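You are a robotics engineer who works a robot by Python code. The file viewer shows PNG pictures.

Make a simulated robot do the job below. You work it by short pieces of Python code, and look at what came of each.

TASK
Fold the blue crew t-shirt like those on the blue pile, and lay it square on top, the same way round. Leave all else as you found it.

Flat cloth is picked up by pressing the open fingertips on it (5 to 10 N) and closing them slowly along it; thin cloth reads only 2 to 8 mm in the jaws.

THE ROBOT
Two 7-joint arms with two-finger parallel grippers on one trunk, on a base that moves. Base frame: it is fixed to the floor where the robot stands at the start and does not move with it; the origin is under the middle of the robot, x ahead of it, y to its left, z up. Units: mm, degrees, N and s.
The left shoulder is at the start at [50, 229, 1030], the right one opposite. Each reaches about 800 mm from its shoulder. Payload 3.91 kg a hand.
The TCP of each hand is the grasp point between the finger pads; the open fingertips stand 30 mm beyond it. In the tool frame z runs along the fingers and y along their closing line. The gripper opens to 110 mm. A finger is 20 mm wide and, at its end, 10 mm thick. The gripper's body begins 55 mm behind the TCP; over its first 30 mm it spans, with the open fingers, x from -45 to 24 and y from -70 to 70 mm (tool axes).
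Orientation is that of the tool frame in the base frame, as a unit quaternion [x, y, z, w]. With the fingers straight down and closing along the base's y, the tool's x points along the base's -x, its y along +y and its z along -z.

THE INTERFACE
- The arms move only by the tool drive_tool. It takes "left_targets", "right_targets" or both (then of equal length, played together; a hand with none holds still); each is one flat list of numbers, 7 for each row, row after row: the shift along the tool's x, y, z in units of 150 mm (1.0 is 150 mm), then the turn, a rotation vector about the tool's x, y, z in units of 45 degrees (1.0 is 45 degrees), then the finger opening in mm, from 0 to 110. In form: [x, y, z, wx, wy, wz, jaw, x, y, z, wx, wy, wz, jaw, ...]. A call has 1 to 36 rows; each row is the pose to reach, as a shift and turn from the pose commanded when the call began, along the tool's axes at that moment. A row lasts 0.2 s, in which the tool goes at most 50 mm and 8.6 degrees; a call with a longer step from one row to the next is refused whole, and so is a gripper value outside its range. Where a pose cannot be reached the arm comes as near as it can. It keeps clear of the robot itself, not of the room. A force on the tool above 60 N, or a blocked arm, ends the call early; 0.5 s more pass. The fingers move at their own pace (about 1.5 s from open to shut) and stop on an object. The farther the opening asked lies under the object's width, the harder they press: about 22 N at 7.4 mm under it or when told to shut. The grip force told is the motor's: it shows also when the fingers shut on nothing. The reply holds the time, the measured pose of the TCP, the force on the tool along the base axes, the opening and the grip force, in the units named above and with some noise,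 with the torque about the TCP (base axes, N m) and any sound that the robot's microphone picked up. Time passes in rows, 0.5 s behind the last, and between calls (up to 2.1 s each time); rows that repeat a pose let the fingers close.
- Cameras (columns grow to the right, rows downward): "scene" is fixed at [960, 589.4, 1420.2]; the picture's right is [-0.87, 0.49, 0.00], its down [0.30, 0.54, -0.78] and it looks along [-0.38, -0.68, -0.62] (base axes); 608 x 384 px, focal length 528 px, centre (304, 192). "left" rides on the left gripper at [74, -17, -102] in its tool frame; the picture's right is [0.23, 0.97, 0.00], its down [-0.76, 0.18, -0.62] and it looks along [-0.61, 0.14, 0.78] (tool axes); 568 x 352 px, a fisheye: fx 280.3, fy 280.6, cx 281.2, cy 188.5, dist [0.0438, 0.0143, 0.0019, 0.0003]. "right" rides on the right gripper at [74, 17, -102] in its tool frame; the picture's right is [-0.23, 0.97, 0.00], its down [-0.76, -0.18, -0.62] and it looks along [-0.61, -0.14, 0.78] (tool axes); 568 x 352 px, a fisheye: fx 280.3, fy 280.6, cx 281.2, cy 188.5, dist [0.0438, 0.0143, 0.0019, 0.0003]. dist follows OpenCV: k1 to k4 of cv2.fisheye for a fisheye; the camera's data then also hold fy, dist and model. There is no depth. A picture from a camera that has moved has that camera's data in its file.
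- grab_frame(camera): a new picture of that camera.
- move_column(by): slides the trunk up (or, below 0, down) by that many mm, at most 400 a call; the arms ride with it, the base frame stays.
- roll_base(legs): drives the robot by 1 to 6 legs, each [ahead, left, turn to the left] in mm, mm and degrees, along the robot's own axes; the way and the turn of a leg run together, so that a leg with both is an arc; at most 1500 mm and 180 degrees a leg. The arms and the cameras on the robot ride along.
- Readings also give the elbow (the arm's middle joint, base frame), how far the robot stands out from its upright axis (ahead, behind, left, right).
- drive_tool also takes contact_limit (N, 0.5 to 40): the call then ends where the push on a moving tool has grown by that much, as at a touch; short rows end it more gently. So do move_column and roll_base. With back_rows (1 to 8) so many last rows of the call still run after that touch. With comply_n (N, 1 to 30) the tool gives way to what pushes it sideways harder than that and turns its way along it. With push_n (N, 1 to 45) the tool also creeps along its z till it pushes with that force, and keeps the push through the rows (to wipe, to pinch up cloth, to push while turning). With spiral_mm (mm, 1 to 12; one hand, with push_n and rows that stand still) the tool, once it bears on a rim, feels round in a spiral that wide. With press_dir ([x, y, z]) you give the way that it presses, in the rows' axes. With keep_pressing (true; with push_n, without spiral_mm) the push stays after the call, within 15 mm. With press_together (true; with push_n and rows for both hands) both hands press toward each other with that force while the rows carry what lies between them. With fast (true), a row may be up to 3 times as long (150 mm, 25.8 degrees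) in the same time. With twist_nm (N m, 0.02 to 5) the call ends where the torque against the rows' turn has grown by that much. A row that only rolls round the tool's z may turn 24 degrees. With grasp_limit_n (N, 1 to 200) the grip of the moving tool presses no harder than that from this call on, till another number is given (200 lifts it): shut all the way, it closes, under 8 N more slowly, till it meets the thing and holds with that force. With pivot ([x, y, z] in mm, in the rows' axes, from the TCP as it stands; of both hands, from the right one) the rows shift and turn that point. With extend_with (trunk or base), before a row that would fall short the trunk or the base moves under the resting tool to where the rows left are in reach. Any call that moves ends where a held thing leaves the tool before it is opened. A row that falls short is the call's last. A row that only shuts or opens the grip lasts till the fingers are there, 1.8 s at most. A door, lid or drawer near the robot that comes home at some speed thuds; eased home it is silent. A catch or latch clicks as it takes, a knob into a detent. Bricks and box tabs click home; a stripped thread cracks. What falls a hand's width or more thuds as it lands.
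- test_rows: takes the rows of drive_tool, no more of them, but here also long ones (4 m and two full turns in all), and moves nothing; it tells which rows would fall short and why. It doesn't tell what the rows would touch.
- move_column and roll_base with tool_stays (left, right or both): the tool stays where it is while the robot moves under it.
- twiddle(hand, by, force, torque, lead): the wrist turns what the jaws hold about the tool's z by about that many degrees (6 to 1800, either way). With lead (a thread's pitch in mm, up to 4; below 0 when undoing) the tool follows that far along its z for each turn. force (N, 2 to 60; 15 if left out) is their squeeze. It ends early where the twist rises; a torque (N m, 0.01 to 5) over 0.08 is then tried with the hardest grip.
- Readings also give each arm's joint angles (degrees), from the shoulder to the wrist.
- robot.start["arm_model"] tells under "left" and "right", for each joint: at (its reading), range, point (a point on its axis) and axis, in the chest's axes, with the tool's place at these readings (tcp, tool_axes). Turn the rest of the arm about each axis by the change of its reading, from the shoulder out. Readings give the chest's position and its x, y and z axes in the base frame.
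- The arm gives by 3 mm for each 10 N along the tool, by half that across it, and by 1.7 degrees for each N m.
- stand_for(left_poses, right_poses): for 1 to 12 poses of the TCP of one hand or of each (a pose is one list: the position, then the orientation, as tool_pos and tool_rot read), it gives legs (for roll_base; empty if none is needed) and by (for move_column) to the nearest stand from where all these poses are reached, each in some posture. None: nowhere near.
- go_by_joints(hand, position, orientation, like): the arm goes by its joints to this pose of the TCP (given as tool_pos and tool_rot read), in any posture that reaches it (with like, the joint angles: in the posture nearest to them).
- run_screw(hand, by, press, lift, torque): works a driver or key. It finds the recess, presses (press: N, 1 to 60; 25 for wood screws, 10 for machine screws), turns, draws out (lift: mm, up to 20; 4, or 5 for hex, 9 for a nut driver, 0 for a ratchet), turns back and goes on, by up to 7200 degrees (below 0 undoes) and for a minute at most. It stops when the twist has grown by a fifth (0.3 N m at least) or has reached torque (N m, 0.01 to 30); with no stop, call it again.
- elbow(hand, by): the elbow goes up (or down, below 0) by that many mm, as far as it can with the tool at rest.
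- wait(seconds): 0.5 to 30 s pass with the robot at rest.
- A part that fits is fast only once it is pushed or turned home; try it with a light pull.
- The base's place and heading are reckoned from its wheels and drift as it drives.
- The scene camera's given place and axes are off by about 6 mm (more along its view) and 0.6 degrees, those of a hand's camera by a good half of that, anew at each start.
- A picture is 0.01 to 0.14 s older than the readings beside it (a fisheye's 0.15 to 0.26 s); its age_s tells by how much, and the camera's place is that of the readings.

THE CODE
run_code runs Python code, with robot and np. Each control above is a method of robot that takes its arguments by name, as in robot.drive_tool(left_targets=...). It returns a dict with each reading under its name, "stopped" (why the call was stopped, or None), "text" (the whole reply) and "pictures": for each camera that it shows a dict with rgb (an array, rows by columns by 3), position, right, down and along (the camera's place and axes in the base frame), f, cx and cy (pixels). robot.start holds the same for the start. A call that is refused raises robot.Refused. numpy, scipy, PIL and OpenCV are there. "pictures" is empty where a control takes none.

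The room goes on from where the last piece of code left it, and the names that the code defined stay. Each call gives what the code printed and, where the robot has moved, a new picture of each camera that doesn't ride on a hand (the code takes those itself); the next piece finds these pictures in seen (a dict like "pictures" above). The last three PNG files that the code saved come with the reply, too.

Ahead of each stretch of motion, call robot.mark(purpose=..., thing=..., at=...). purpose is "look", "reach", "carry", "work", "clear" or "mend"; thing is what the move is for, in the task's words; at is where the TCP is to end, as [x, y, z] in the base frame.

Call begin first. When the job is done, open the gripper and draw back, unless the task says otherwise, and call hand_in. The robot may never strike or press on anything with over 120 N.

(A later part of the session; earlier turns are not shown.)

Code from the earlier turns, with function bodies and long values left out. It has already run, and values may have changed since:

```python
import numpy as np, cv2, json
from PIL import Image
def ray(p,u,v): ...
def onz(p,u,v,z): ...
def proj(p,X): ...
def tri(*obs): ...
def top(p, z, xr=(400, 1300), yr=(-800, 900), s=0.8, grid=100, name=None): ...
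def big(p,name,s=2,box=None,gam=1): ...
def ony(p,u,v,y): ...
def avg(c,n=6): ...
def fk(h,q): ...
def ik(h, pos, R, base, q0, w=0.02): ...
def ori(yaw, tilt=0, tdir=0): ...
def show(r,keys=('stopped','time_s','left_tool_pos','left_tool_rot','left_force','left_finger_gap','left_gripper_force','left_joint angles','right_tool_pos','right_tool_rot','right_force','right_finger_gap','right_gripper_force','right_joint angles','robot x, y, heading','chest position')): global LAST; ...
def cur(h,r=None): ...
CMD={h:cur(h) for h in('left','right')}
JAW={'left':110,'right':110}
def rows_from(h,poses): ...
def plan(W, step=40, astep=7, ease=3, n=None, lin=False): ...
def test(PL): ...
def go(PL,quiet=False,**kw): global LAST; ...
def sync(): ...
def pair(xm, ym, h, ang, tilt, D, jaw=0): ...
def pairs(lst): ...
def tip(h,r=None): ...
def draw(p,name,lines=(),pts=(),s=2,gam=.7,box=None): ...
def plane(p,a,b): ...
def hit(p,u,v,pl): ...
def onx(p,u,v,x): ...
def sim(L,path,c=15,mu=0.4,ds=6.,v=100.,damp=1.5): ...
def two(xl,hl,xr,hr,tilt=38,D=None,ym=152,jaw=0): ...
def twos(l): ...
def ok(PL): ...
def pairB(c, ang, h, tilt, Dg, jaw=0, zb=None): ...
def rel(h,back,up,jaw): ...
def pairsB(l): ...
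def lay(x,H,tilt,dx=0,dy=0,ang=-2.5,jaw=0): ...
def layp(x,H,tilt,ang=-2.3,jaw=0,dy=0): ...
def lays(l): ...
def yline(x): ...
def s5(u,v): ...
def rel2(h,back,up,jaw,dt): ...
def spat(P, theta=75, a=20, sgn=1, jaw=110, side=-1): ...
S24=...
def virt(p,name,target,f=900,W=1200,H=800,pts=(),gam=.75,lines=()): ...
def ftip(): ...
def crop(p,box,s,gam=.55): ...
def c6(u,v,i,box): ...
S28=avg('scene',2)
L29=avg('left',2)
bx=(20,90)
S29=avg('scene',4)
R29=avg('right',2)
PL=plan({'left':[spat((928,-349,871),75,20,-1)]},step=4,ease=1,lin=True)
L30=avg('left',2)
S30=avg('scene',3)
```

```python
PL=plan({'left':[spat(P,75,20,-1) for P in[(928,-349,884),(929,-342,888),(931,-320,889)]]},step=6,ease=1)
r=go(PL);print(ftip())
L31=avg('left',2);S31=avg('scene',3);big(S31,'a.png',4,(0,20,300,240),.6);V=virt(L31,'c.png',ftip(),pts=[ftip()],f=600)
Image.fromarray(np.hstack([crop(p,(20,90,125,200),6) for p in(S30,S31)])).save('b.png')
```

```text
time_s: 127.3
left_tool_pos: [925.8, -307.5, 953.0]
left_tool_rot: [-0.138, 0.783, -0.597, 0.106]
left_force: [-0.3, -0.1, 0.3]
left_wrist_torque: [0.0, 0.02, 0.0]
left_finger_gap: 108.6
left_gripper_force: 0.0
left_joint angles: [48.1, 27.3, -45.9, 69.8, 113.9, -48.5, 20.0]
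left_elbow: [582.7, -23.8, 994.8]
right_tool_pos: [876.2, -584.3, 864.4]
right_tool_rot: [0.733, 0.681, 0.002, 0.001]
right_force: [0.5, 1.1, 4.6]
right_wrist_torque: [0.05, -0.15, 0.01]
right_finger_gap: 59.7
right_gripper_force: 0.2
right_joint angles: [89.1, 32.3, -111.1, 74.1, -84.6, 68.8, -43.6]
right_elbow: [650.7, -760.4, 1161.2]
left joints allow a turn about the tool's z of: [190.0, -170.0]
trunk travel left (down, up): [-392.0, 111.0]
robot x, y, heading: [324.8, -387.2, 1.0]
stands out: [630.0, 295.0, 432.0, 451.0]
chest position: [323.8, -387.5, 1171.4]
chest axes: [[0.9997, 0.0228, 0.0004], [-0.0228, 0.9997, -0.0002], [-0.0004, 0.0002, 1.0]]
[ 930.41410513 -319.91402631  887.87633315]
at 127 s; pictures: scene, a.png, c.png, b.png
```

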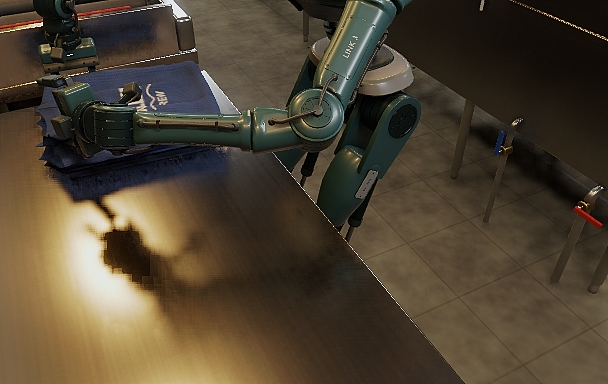

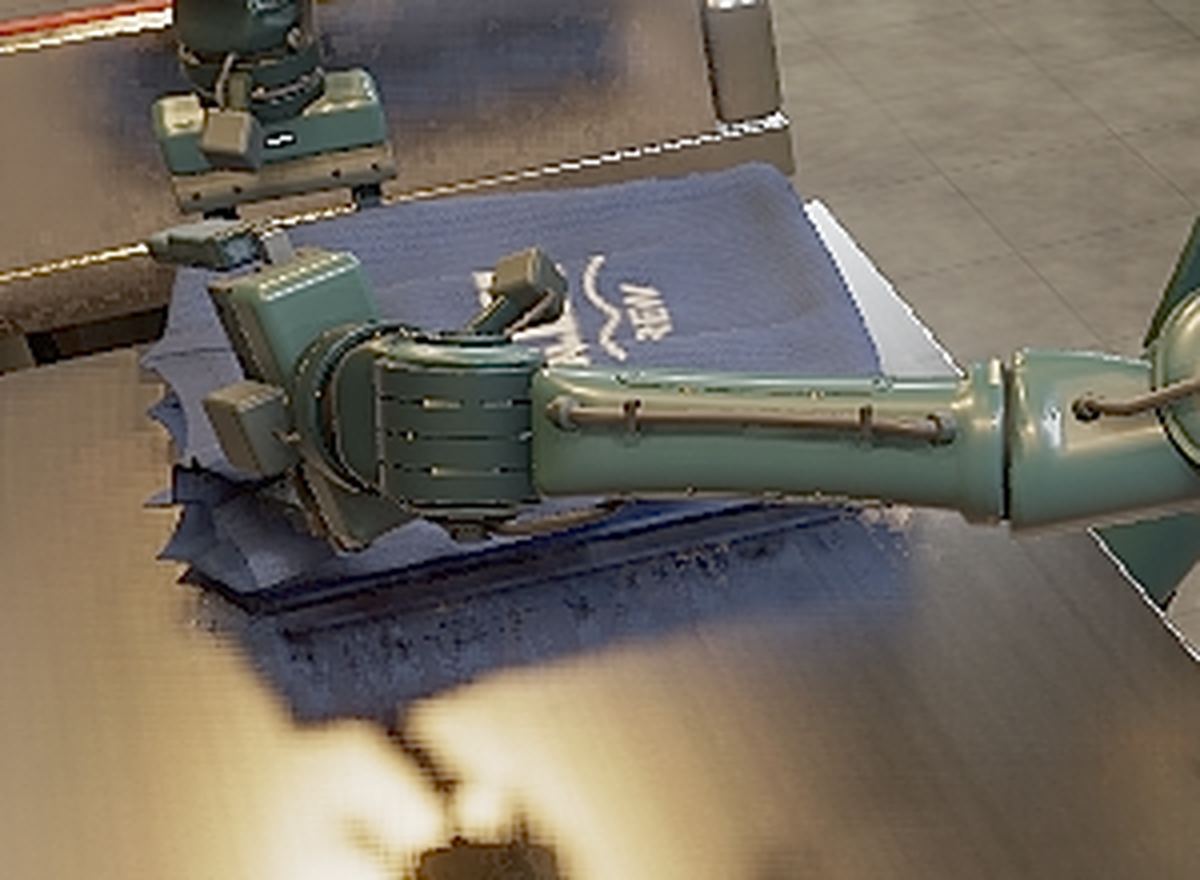

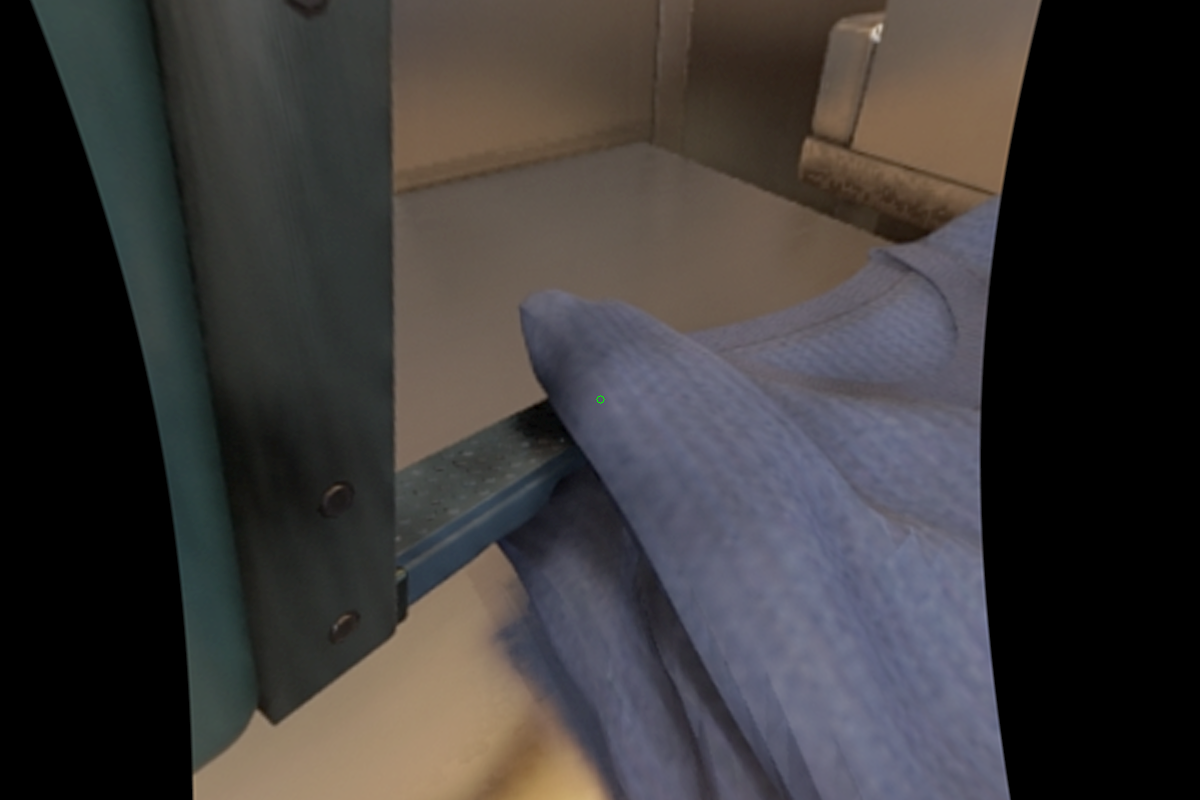

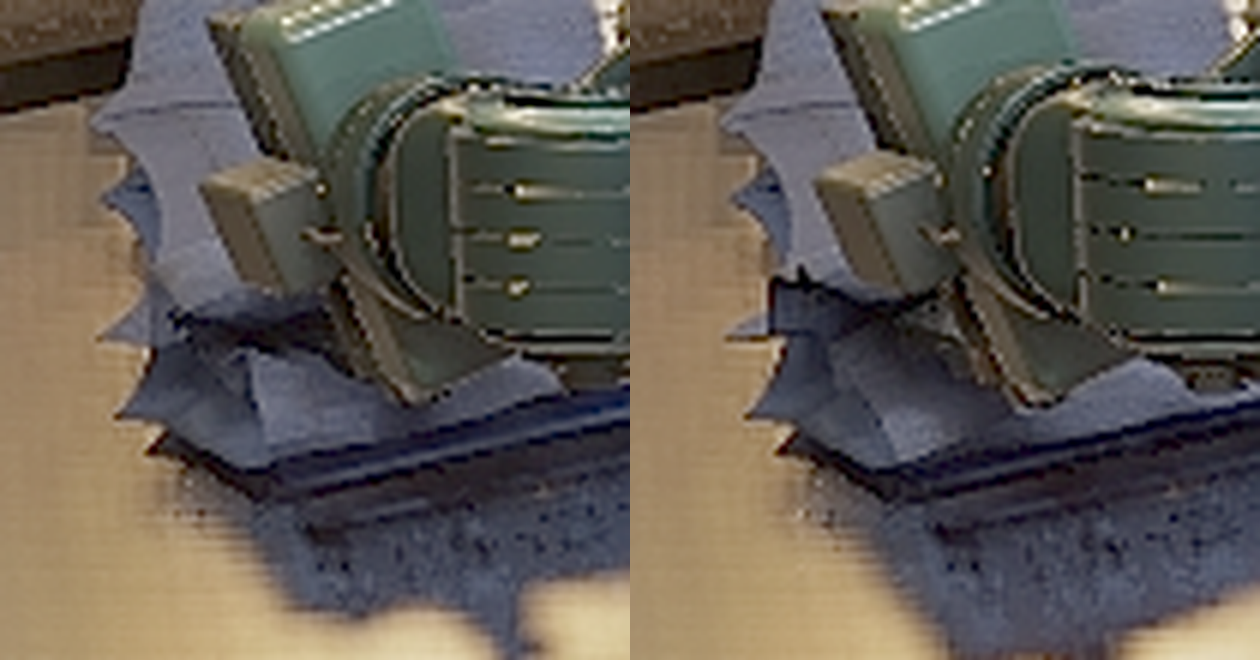

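```python
CMD['right']=cur('right')
PL=plan({'left':[spat(P,75,20,-1) for P in[(932,-300,887),(933,-275,887),(930,-240,895)]],
         'right':[((876,-592,867),ori(-94),60),((876,-612,870),ori(-94),60),((874,-632,882),ori(-94),60)]},step=8,ease=1)
robot.mark(purpose='clear',thing='blue crew t-shirt',at=[925,-228,960])
r=go(PL);print(ftip())
L32=avg('left',2);R32=avg('right',2);S32=avg('scene',3);big(S32,'a.png',4,(0,20,300,240),.6);V=virt(L32,'c.png',(930,-300,870),f=700);draw(R32,'b.png')
```

```text
time_s: 130.2
left_tool_pos: [923.5, -225.5, 960.5]
left_tool_rot: [-0.139, 0.782, -0.598, 0.108]
left_force: [-0.9, 0.2, 0.5]
left_wrist_torque: [0.01, 0.0, 0.01]
left_finger_gap: 108.6
left_gripper_force: 0.1
left_joint angles: [47.3, 34.6, -41.6, 67.9, 120.2, -56.6, 14.7]
left_elbow: [565.8, 11.5, 1004.8]
right_tool_pos: [870.9, -630.7, 879.1]
right_tool_rot: [0.733, 0.68, -0.001, 0.0]
right_force: [0.0, 0.7, -1.3]
right_wrist_torque: [0.0, -0.03, 0.02]
right_finger_gap: 59.7
right_gripper_force: 0.0
right_joint angles: [91.0, 39.0, -110.9, 76.6, -84.3, 70.6, -47.9]
right_elbow: [635.3, -788.3, 1169.2]
left joints allow a turn about the tool's z of: [190.0, -170.0]
right joints allow a turn about the tool's z of: [220.0, -120.0]
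trunk travel left (down, up): [-392.0, 111.0]
robot x, y, heading: [324.8, -387.2, 1.0]
stands out: [630.0, 295.0, 466.0, 480.0]
chest position: [324.2, -387.7, 1171.4]
chest axes: [[0.9997, 0.0227, 0.0], [-0.0227, 0.9997, 0.0], [0.0, 0.0, 1.0]]
[ 928.32221469 -238.05262565  895.41799147]
at 130 s; pictures: scene, a.png, c.png, b.png
```

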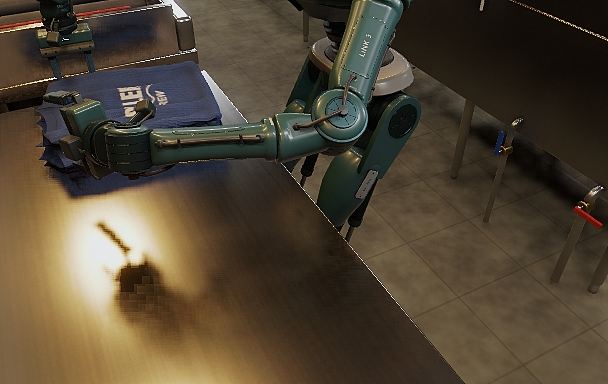

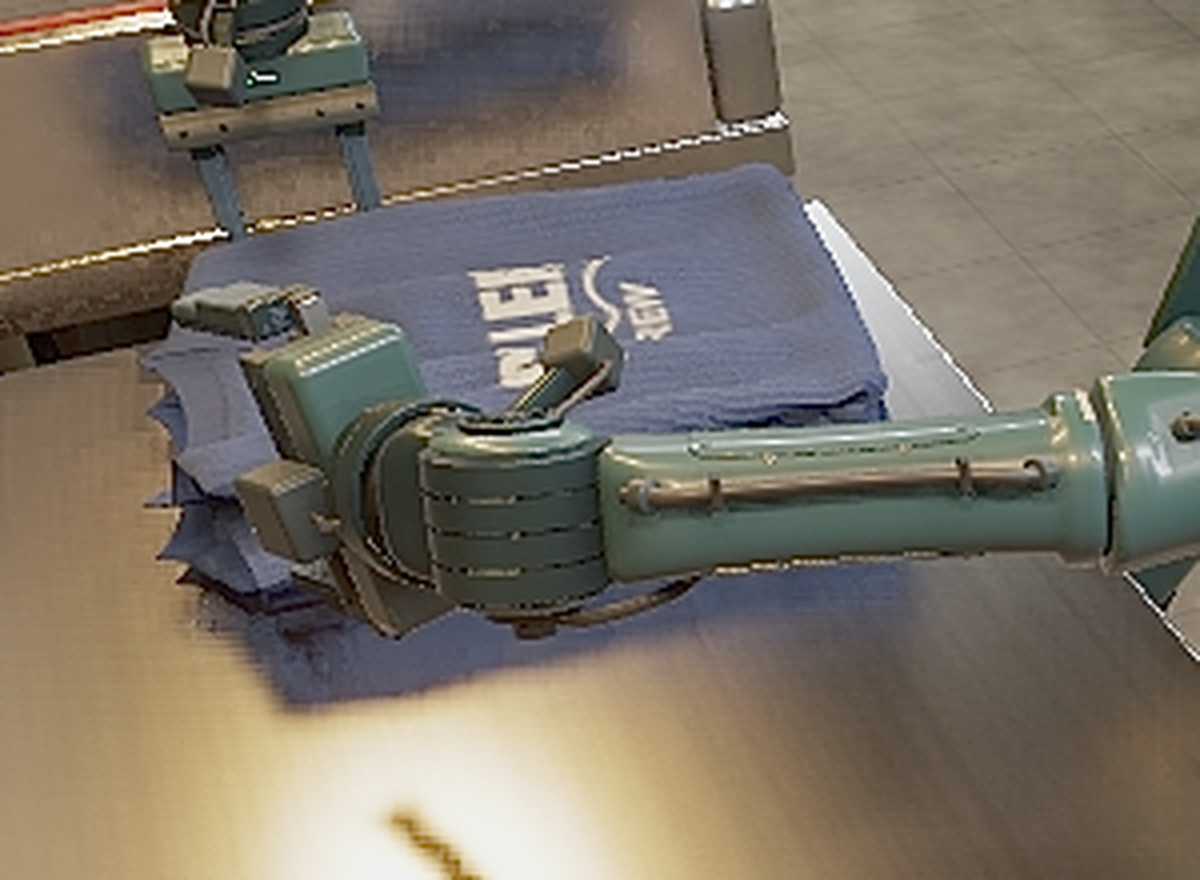

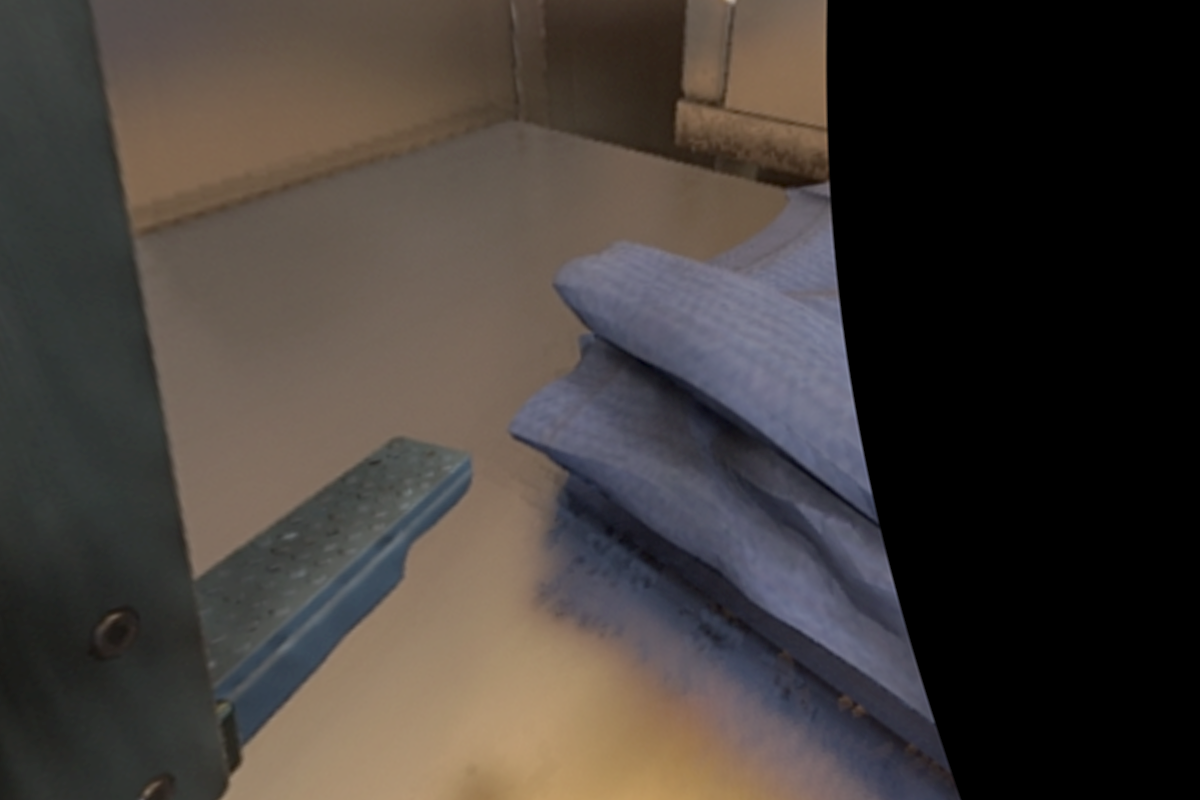

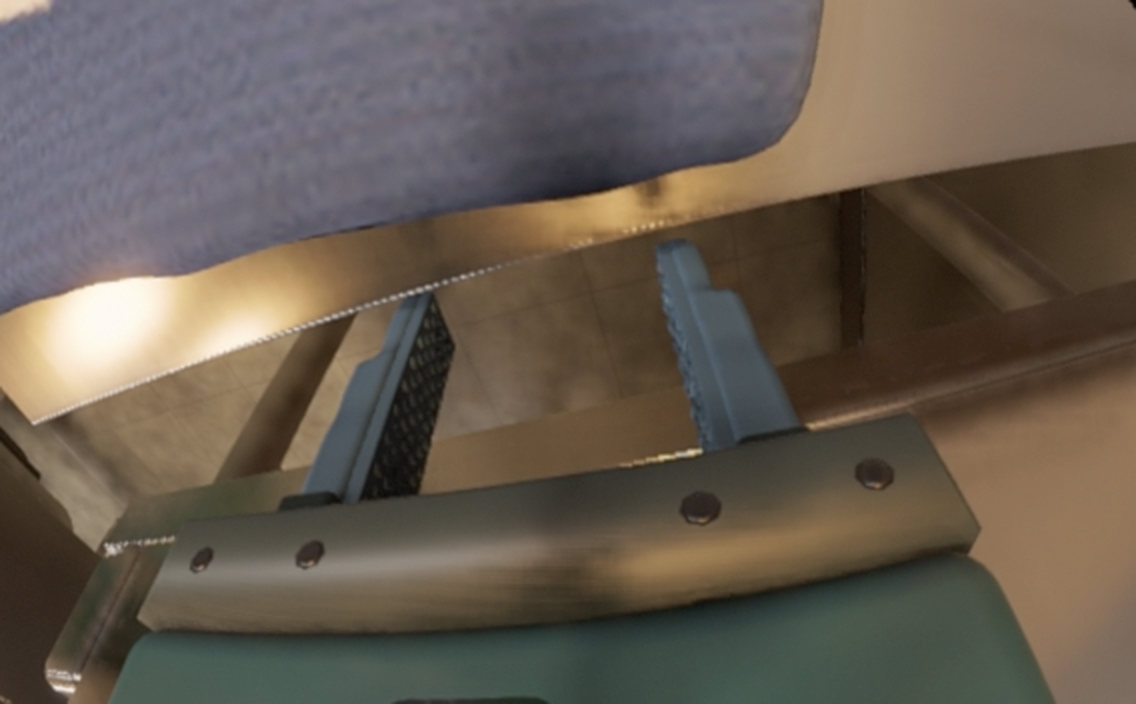

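```python
PL=plan({'left':[spat((880,-235,1000),55,18,-1),((685,-395,1130),ori(-5,6,0),110)],
         'right':[((850,-640,1000),ori(-94,0),85),((770,-645,1110),ori(-94,3),110)]},step=36,astep=7,ease=2)
if ok(PL):
    robot.mark(purpose='clear',thing='blue crew t-shirt',at=[685,-395,1130])
    r=go(PL)
    L33=avg('left',3);R33=avg('right',3);S33=avg('scene',3);big(S33,'a.png',5,(0,40,260,220),.6);draw(L33,'c.png')
    top(L33,875,xr=(580,1040),yr=(-660,-180),s=2,grid=50,name='b.png')
```

```text
15 rows; every row is in reach
time_s: 133.7
left_tool_pos: [684.4, -398.8, 1128.5]
left_tool_rot: [0.041, 0.998, 0.005, 0.052]
left_force: [0.4, -0.7, 0.3]
left_wrist_torque: [0.01, 0.01, 0.03]
left_finger_gap: 108.6
left_gripper_force: 0.1
left_joint angles: [105.0, 11.8, -78.2, 103.3, 102.0, -101.2, 87.5]
left_elbow: [662.8, -105.4, 1255.5]
right_tool_pos: [768.3, -645.9, 1108.6]
right_tool_rot: [0.732, 0.681, 0.015, 0.017]
right_force: [0.5, 0.0, 1.8]
right_wrist_torque: [-0.03, 0.0, 0.0]
right_finger_gap: 109.7
right_gripper_force: 0.2
right_joint angles: [117.9, 56.3, -102.2, 105.2, -74.5, 95.4, -36.7]
right_elbow: [553.3, -857.0, 1259.1]
left joints allow a turn about the tool's z of: [260.0, -120.0]
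right joints allow a turn about the tool's z of: [210.0, -130.0]
trunk travel left (down, up): [-392.0, 111.0]
robot x, y, heading: [324.8, -387.2, 1.0]
stands out: [509.0, 295.0, 327.0, 543.0]
chest position: [324.3, -387.5, 1171.8]
chest axes: [[0.9997, 0.0228, -0.0001], [-0.0228, 0.9997, -0.0002], [0.0001, 0.0002, 1.0]]
at 134 s; pictures: scene, a.png, c.png, b.png
```

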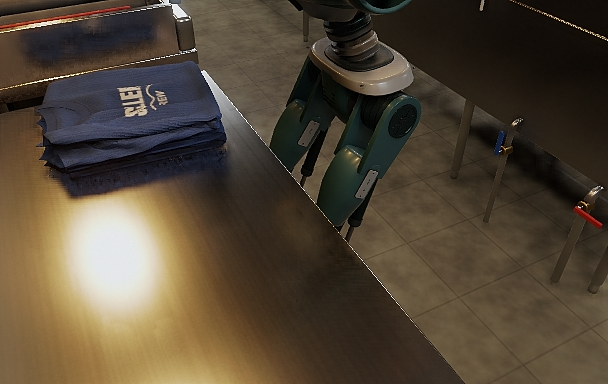

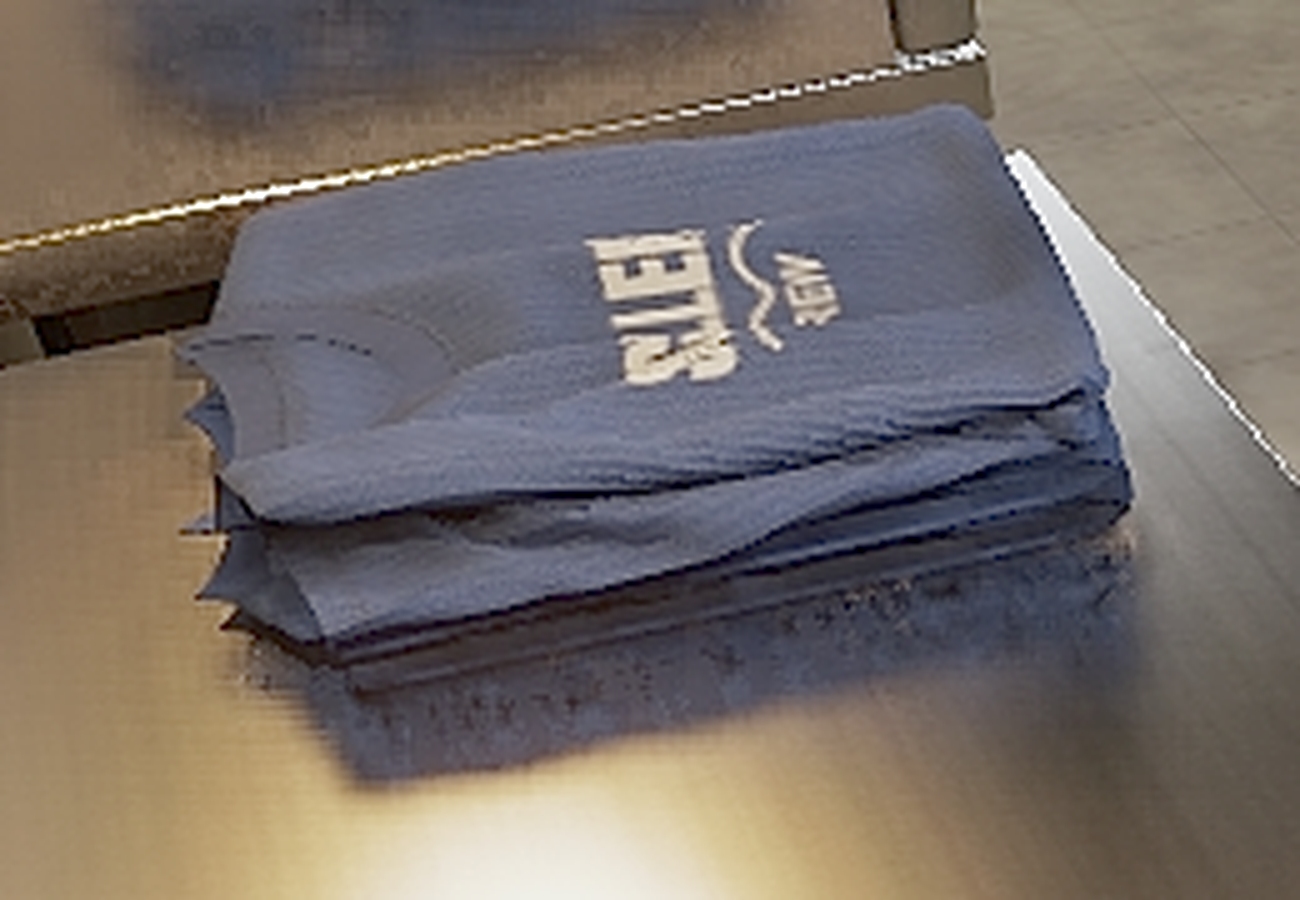

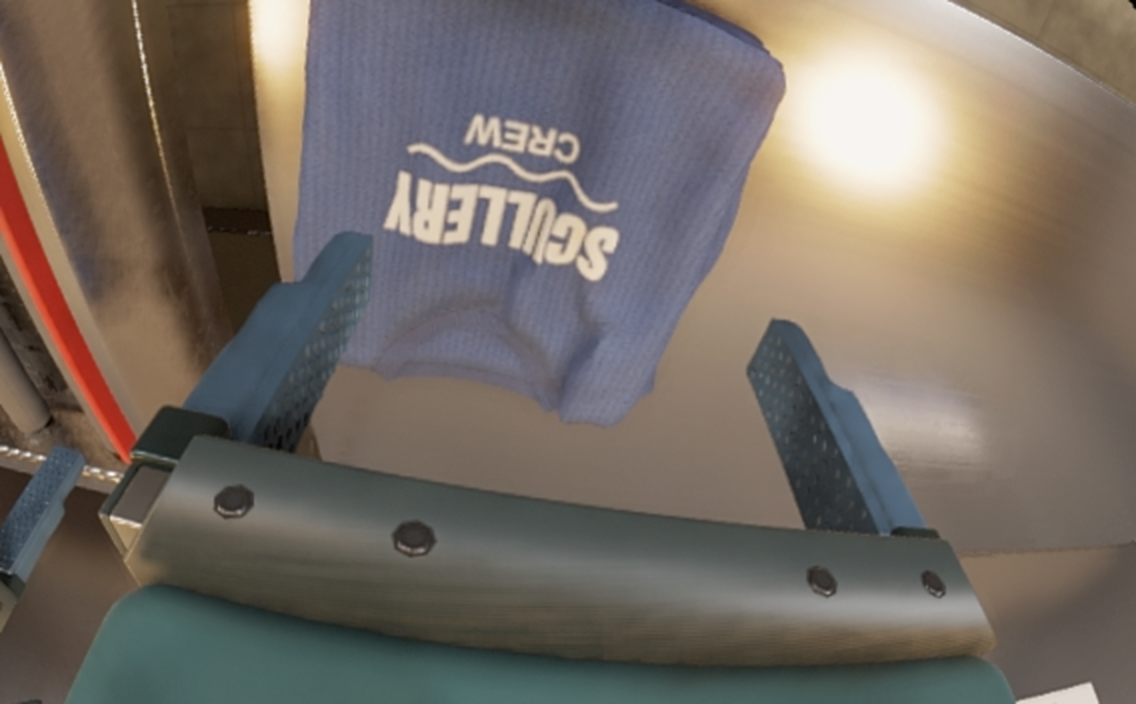

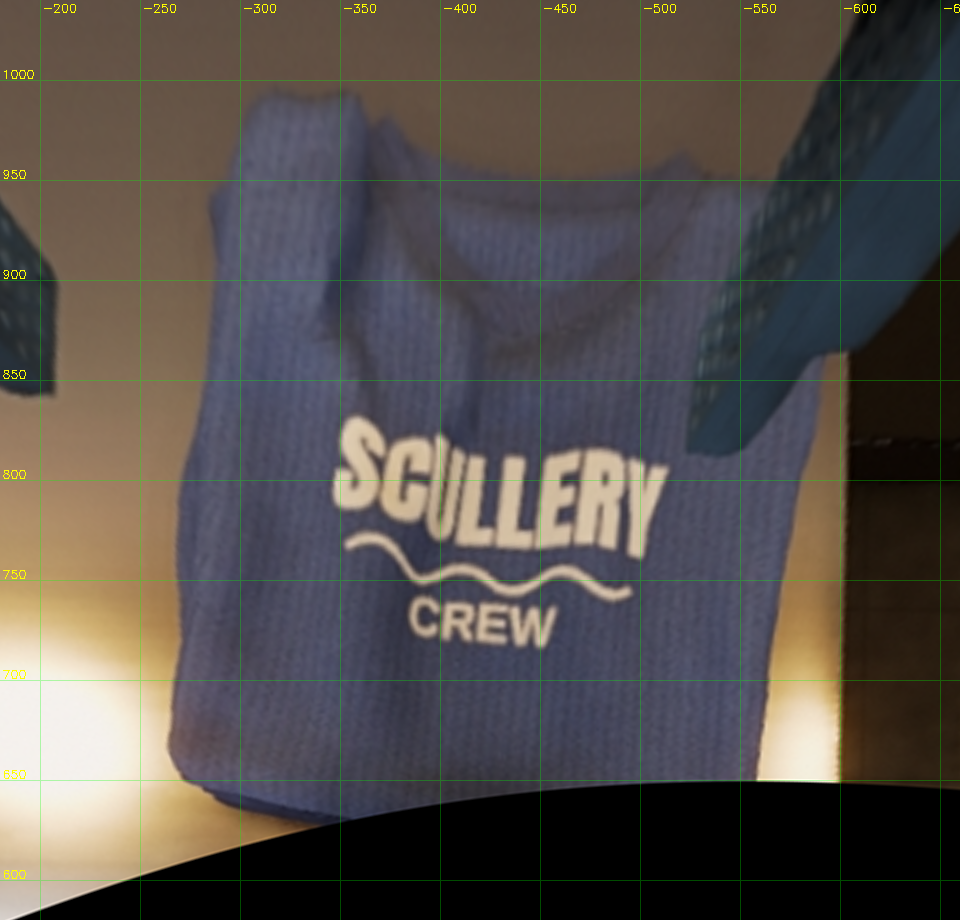

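```python
print('ridge inner',tri((L33,563/2,421/2),(S33,*s5(222,472))))
print('shoulder corner',tri((L33,612/2,426/2),(S33,*s5(255,517))))
print('lower corner',tri((L33,654/2,388/2),(S33,*s5(325,637))))
print('tipL',tri((L33,548/2,412/2),(S33,*s5(180,530))),'tipR',tri((L33,386/2,379/2),(S33,*s5(175,350))))
print('S',tri((L33,603/2,280/2),(S33,*s5(628,380))),'Y',tri((L33,385/2,230/2),(S33,*s5(585,242))))
print('near L',tri((L33,785/2,70/2),(S33,*s5(1108,375))))
big(L33,'a.png',5,(170,90,400,230),.8);draw(R33,'b.png');big(S33,'c.png',10,(25,90,150,185),.55)
```

```text
ridge inner (array([ 971.4, -360.7,  898.8]), [3.9, 3.9])
shoulder corner (array([ 966.1, -317.5,  902.7]), [3.2, 3.2])
lower corner (array([ 954. , -280.6,  867.1]), [7.3, 7.3])
tipL (array([ 991.5, -372.5,  872.6]), [4.5, 4.5]) tipR (array([ 975.1, -525.7,  868.4]), [4.1, 4.1])
S (array([ 822.1, -355.2,  897.9]), [5.8, 5.8]) Y (array([ 806.8, -511.4,  883.6]), [2.7, 2.7])
near L (array([ 655.3, -277.5,  895.1]), [5.0, 5.0])
at 134 s; pictures: a.png, b.png, c.png
```

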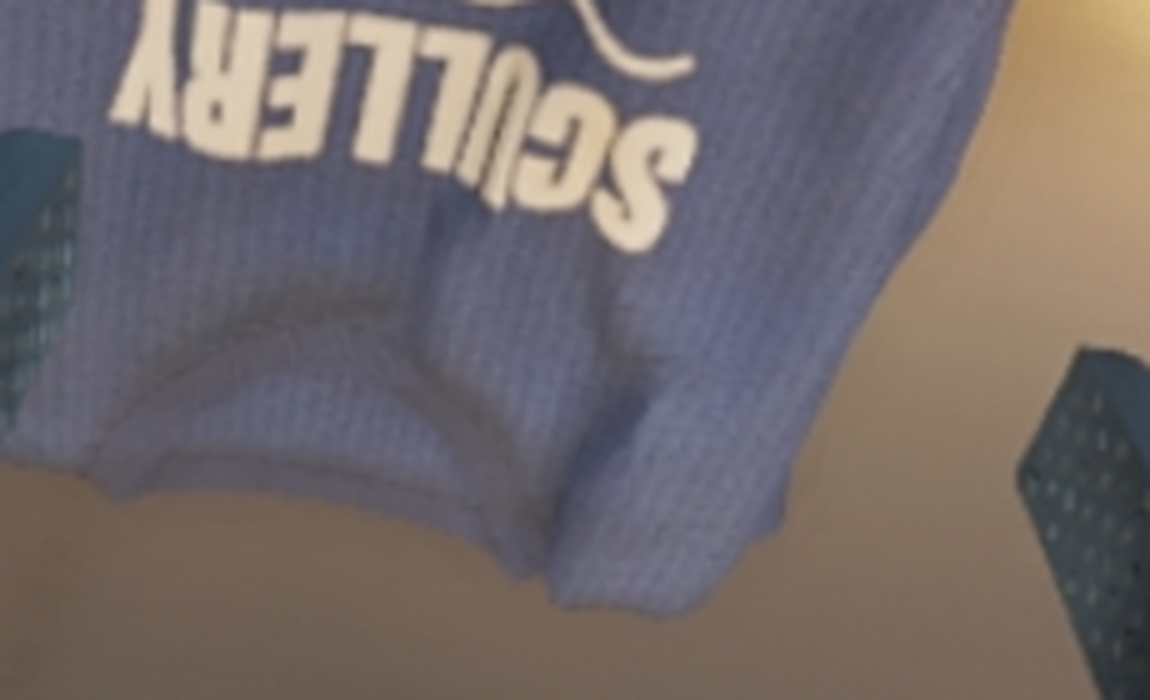

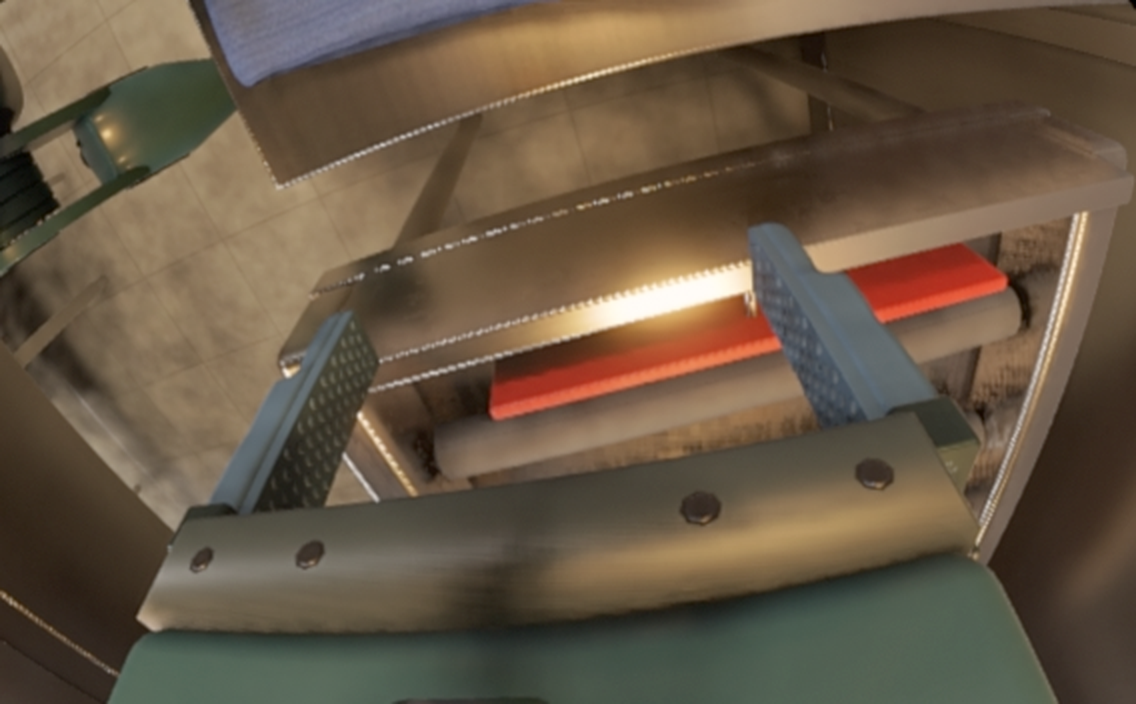

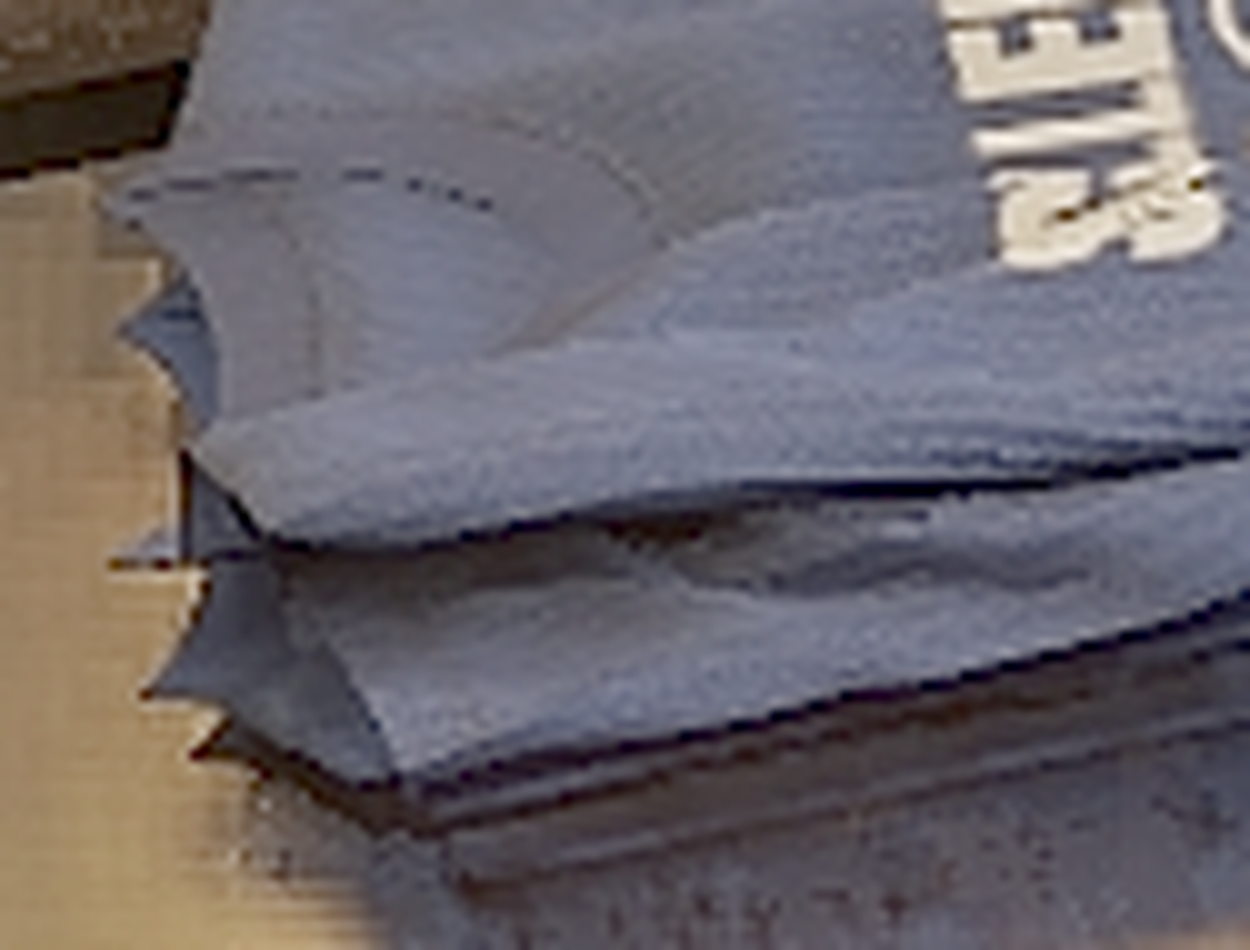

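```python
def st(P,jaw=0,tl=28):
    R=ori(-6,tl,-6);return (np.array(P,float)-30*R[:,2],R,jaw)
PL=plan({'left':[st((880,-397,970),30,22),st((928,-396,900),6),st((930,-392,887),6)]},step=28,ease=2)
sv=(dict(CMD),dict(JAW))
if ok(PL):
    robot.mark(purpose='mend',thing='blue crew t-shirt',at=[917,-345,912])
    r=go(PL,quiet=True);print(r['stopped'],tip('left'),r['left_force'],r['left_finger_gap'])
    PL=plan({'left':[st((931,-372,885),6),st((934,-346,885),6)]},step=5,ease=1)
    r=go(PL,contact_limit=4);print(tip('left'))
    L34=avg('left',2);S34=avg('scene',3);big(S34,'a.png',5,(0,40,260,220),.6);draw(L34,'c.png')
```

```text
15 rows; every row is in reach
None [ 930.63483091 -393.36534066  884.32058599] [0.6, 0.4, -0.3] 6.4
time_s: 140.1
left_tool_pos: [921.0, -344.1, 910.0]
left_tool_rot: [0.05, 0.969, -0.011, 0.242]
left_force: [0.2, 0.3, 0.1]
left_wrist_torque: [0.0, 0.0, 0.03]
left_finger_gap: 6.3
left_gripper_force: 0.0
left_joint angles: [83.7, 15.0, -98.1, 76.0, 61.0, -64.5, 62.7]
left_elbow: [669.9, -86.5, 1136.1]
right_tool_pos: [768.1, -646.1, 1108.3]
right_tool_rot: [0.732, 0.681, 0.015, 0.017]
right_force: [0.4, 0.3, -0.5]
right_wrist_torque: [-0.03, -0.01, 0.02]
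right_finger_gap: 109.7
right_gripper_force: 0.0
right_joint angles: [117.9, 56.3, -102.1, 105.2, -74.4, 95.4, -36.7]
right_elbow: [550.5, -857.2, 1255.9]
left joints allow a turn about the tool's z of: [240.0, -160.0]
trunk travel left (down, up): [-392.0, 111.0]
robot x, y, heading: [324.8, -387.2, 1.0]
stands out: [622.0, 295.0, 355.0, 543.0]
chest position: [324.2, -387.7, 1171.5]
chest axes: [[0.9997, 0.0227, 0.0], [-0.0227, 0.9997, 0.0], [0.0, -0.0001, 1.0]]
[ 935.03483091 -345.46534066  883.52058599]
at 140 s; pictures: scene, a.png, c.png
```

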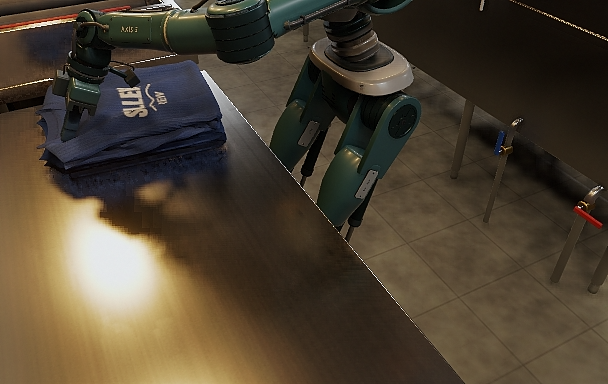

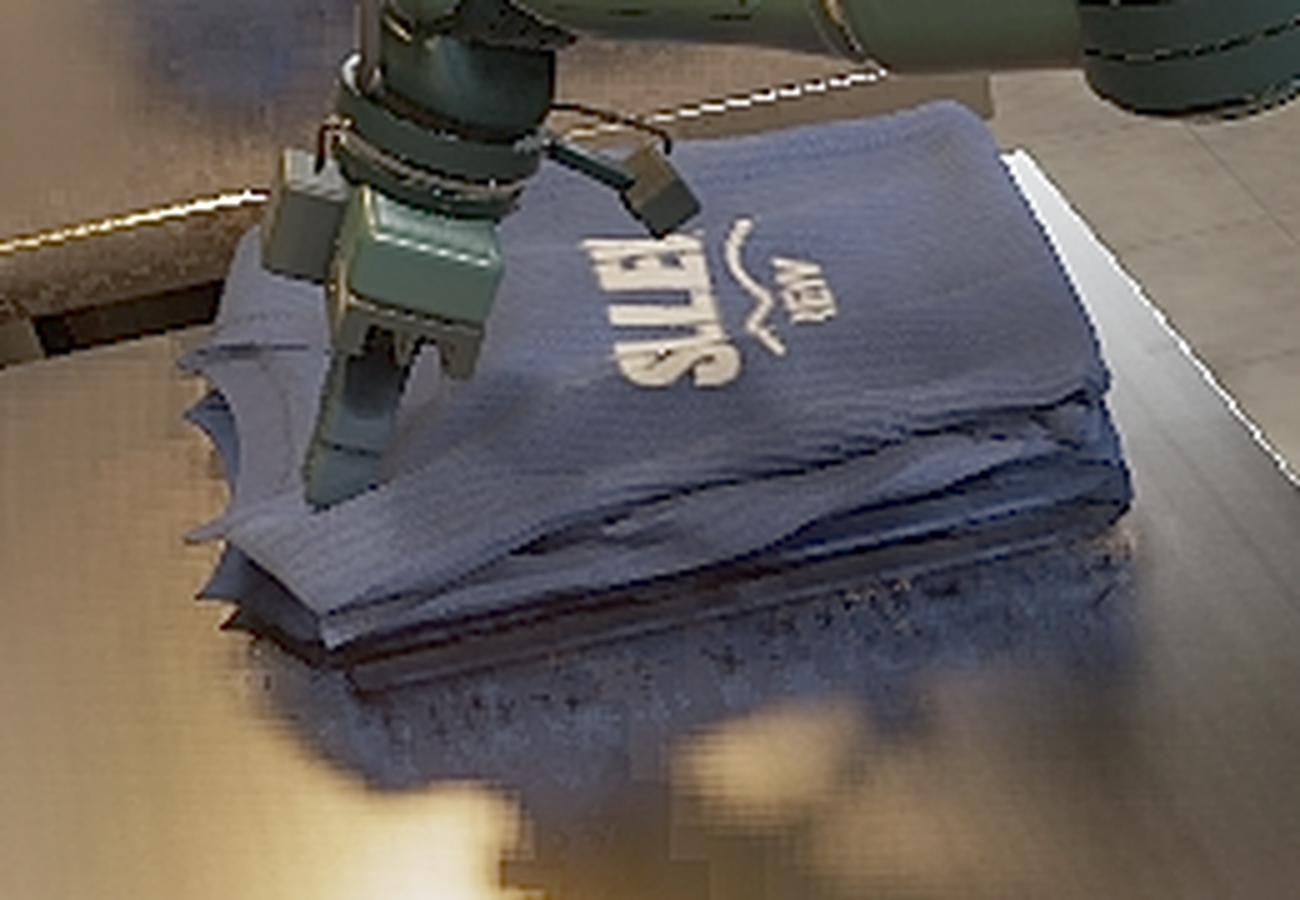

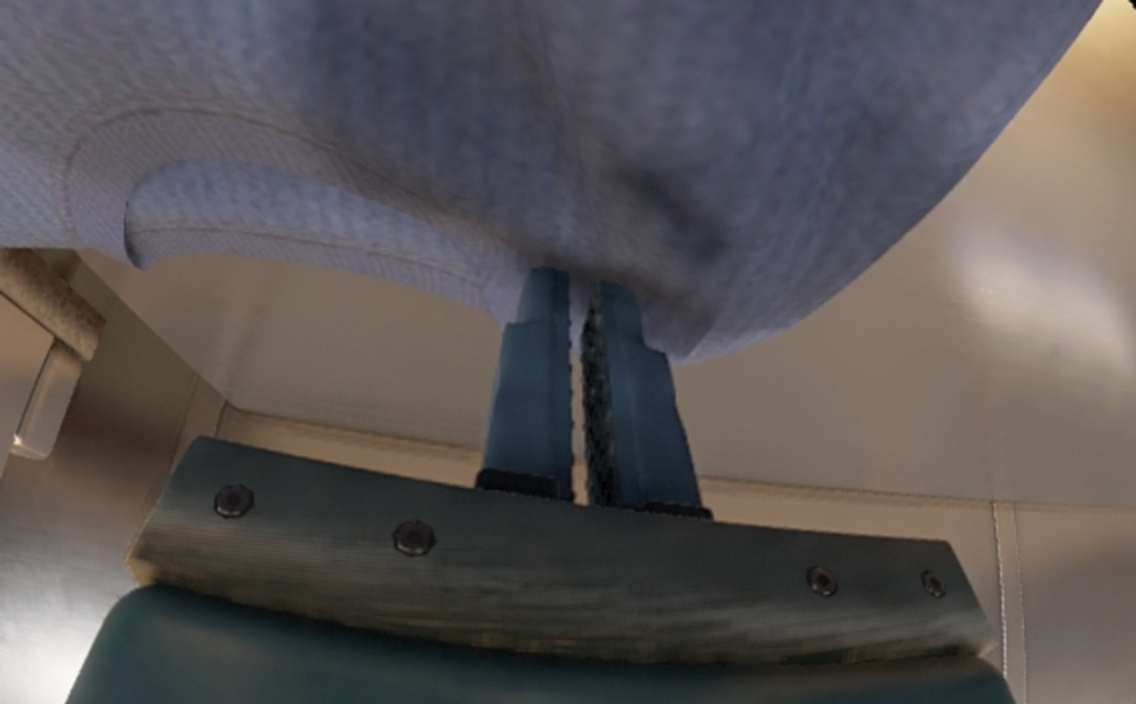

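```python
PL=plan({'left':[st((932,-347,935),6),st((850,-365,1030),60,22),((670,-395,1130),ori(-5,5,0),110)],
         'right':[((762,-646,1109),ori(-94,3),110),((730,-648,1112),ori(-94,3),110),((670,-650,1115),ori(-94,3),110)]},step=30,ease=2)
if ok(PL):
    robot.mark(purpose='clear',thing='blue crew t-shirt',at=[670,-395,1130])
    r=go(PL)
    L35=avg('left',3);R35=avg('right',2);S35=avg('scene',3);big(S35,'a.png',5,(0,40,260,220),.6);draw(L35,'c.png')
    top(L35,880,xr=(580,1040),yr=(-660,-180),s=2,grid=50,name='b.png')
```

```text
16 rows; every row is in reach
time_s: 143.9
left_tool_pos: [667.1, -396.4, 1129.3]
left_tool_rot: [0.041, 0.998, 0.006, 0.045]
left_force: [1.3, 0.5, -0.5]
left_wrist_torque: [0.04, 0.02, 0.0]
left_finger_gap: 109.7
left_gripper_force: 0.0
left_joint angles: [106.9, 12.3, -78.9, 105.8, 105.0, -99.9, 89.9]
left_elbow: [662.0, -102.3, 1264.3]
right_tool_pos: [668.7, -649.4, 1115.3]
right_tool_rot: [0.732, 0.681, 0.015, 0.017]
right_force: [0.0, -1.4, -0.1]
right_wrist_torque: [0.0, 0.0, 0.0]
right_finger_gap: 109.7
right_gripper_force: 0.1
right_joint angles: [124.0, 68.4, -99.7, 126.0, -69.4, 99.2, -26.5]
right_elbow: [495.5, -894.5, 1244.5]
left joints allow a turn about the tool's z of: [260.0, -120.0]
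right joints allow a turn about the tool's z of: [200.0, -140.0]
trunk travel left (down, up): [-392.0, 111.0]
robot x, y, heading: [324.8, -387.2, 1.0]
stands out: [410.0, 295.0, 329.0, 573.0]
chest position: [324.2, -387.7, 1171.1]
chest axes: [[0.9997, 0.0227, 0.0], [-0.0227, 0.9997, 0.0], [0.0, 0.0, 1.0]]
at 144 s; pictures: scene, a.png, c.png, b.png
```

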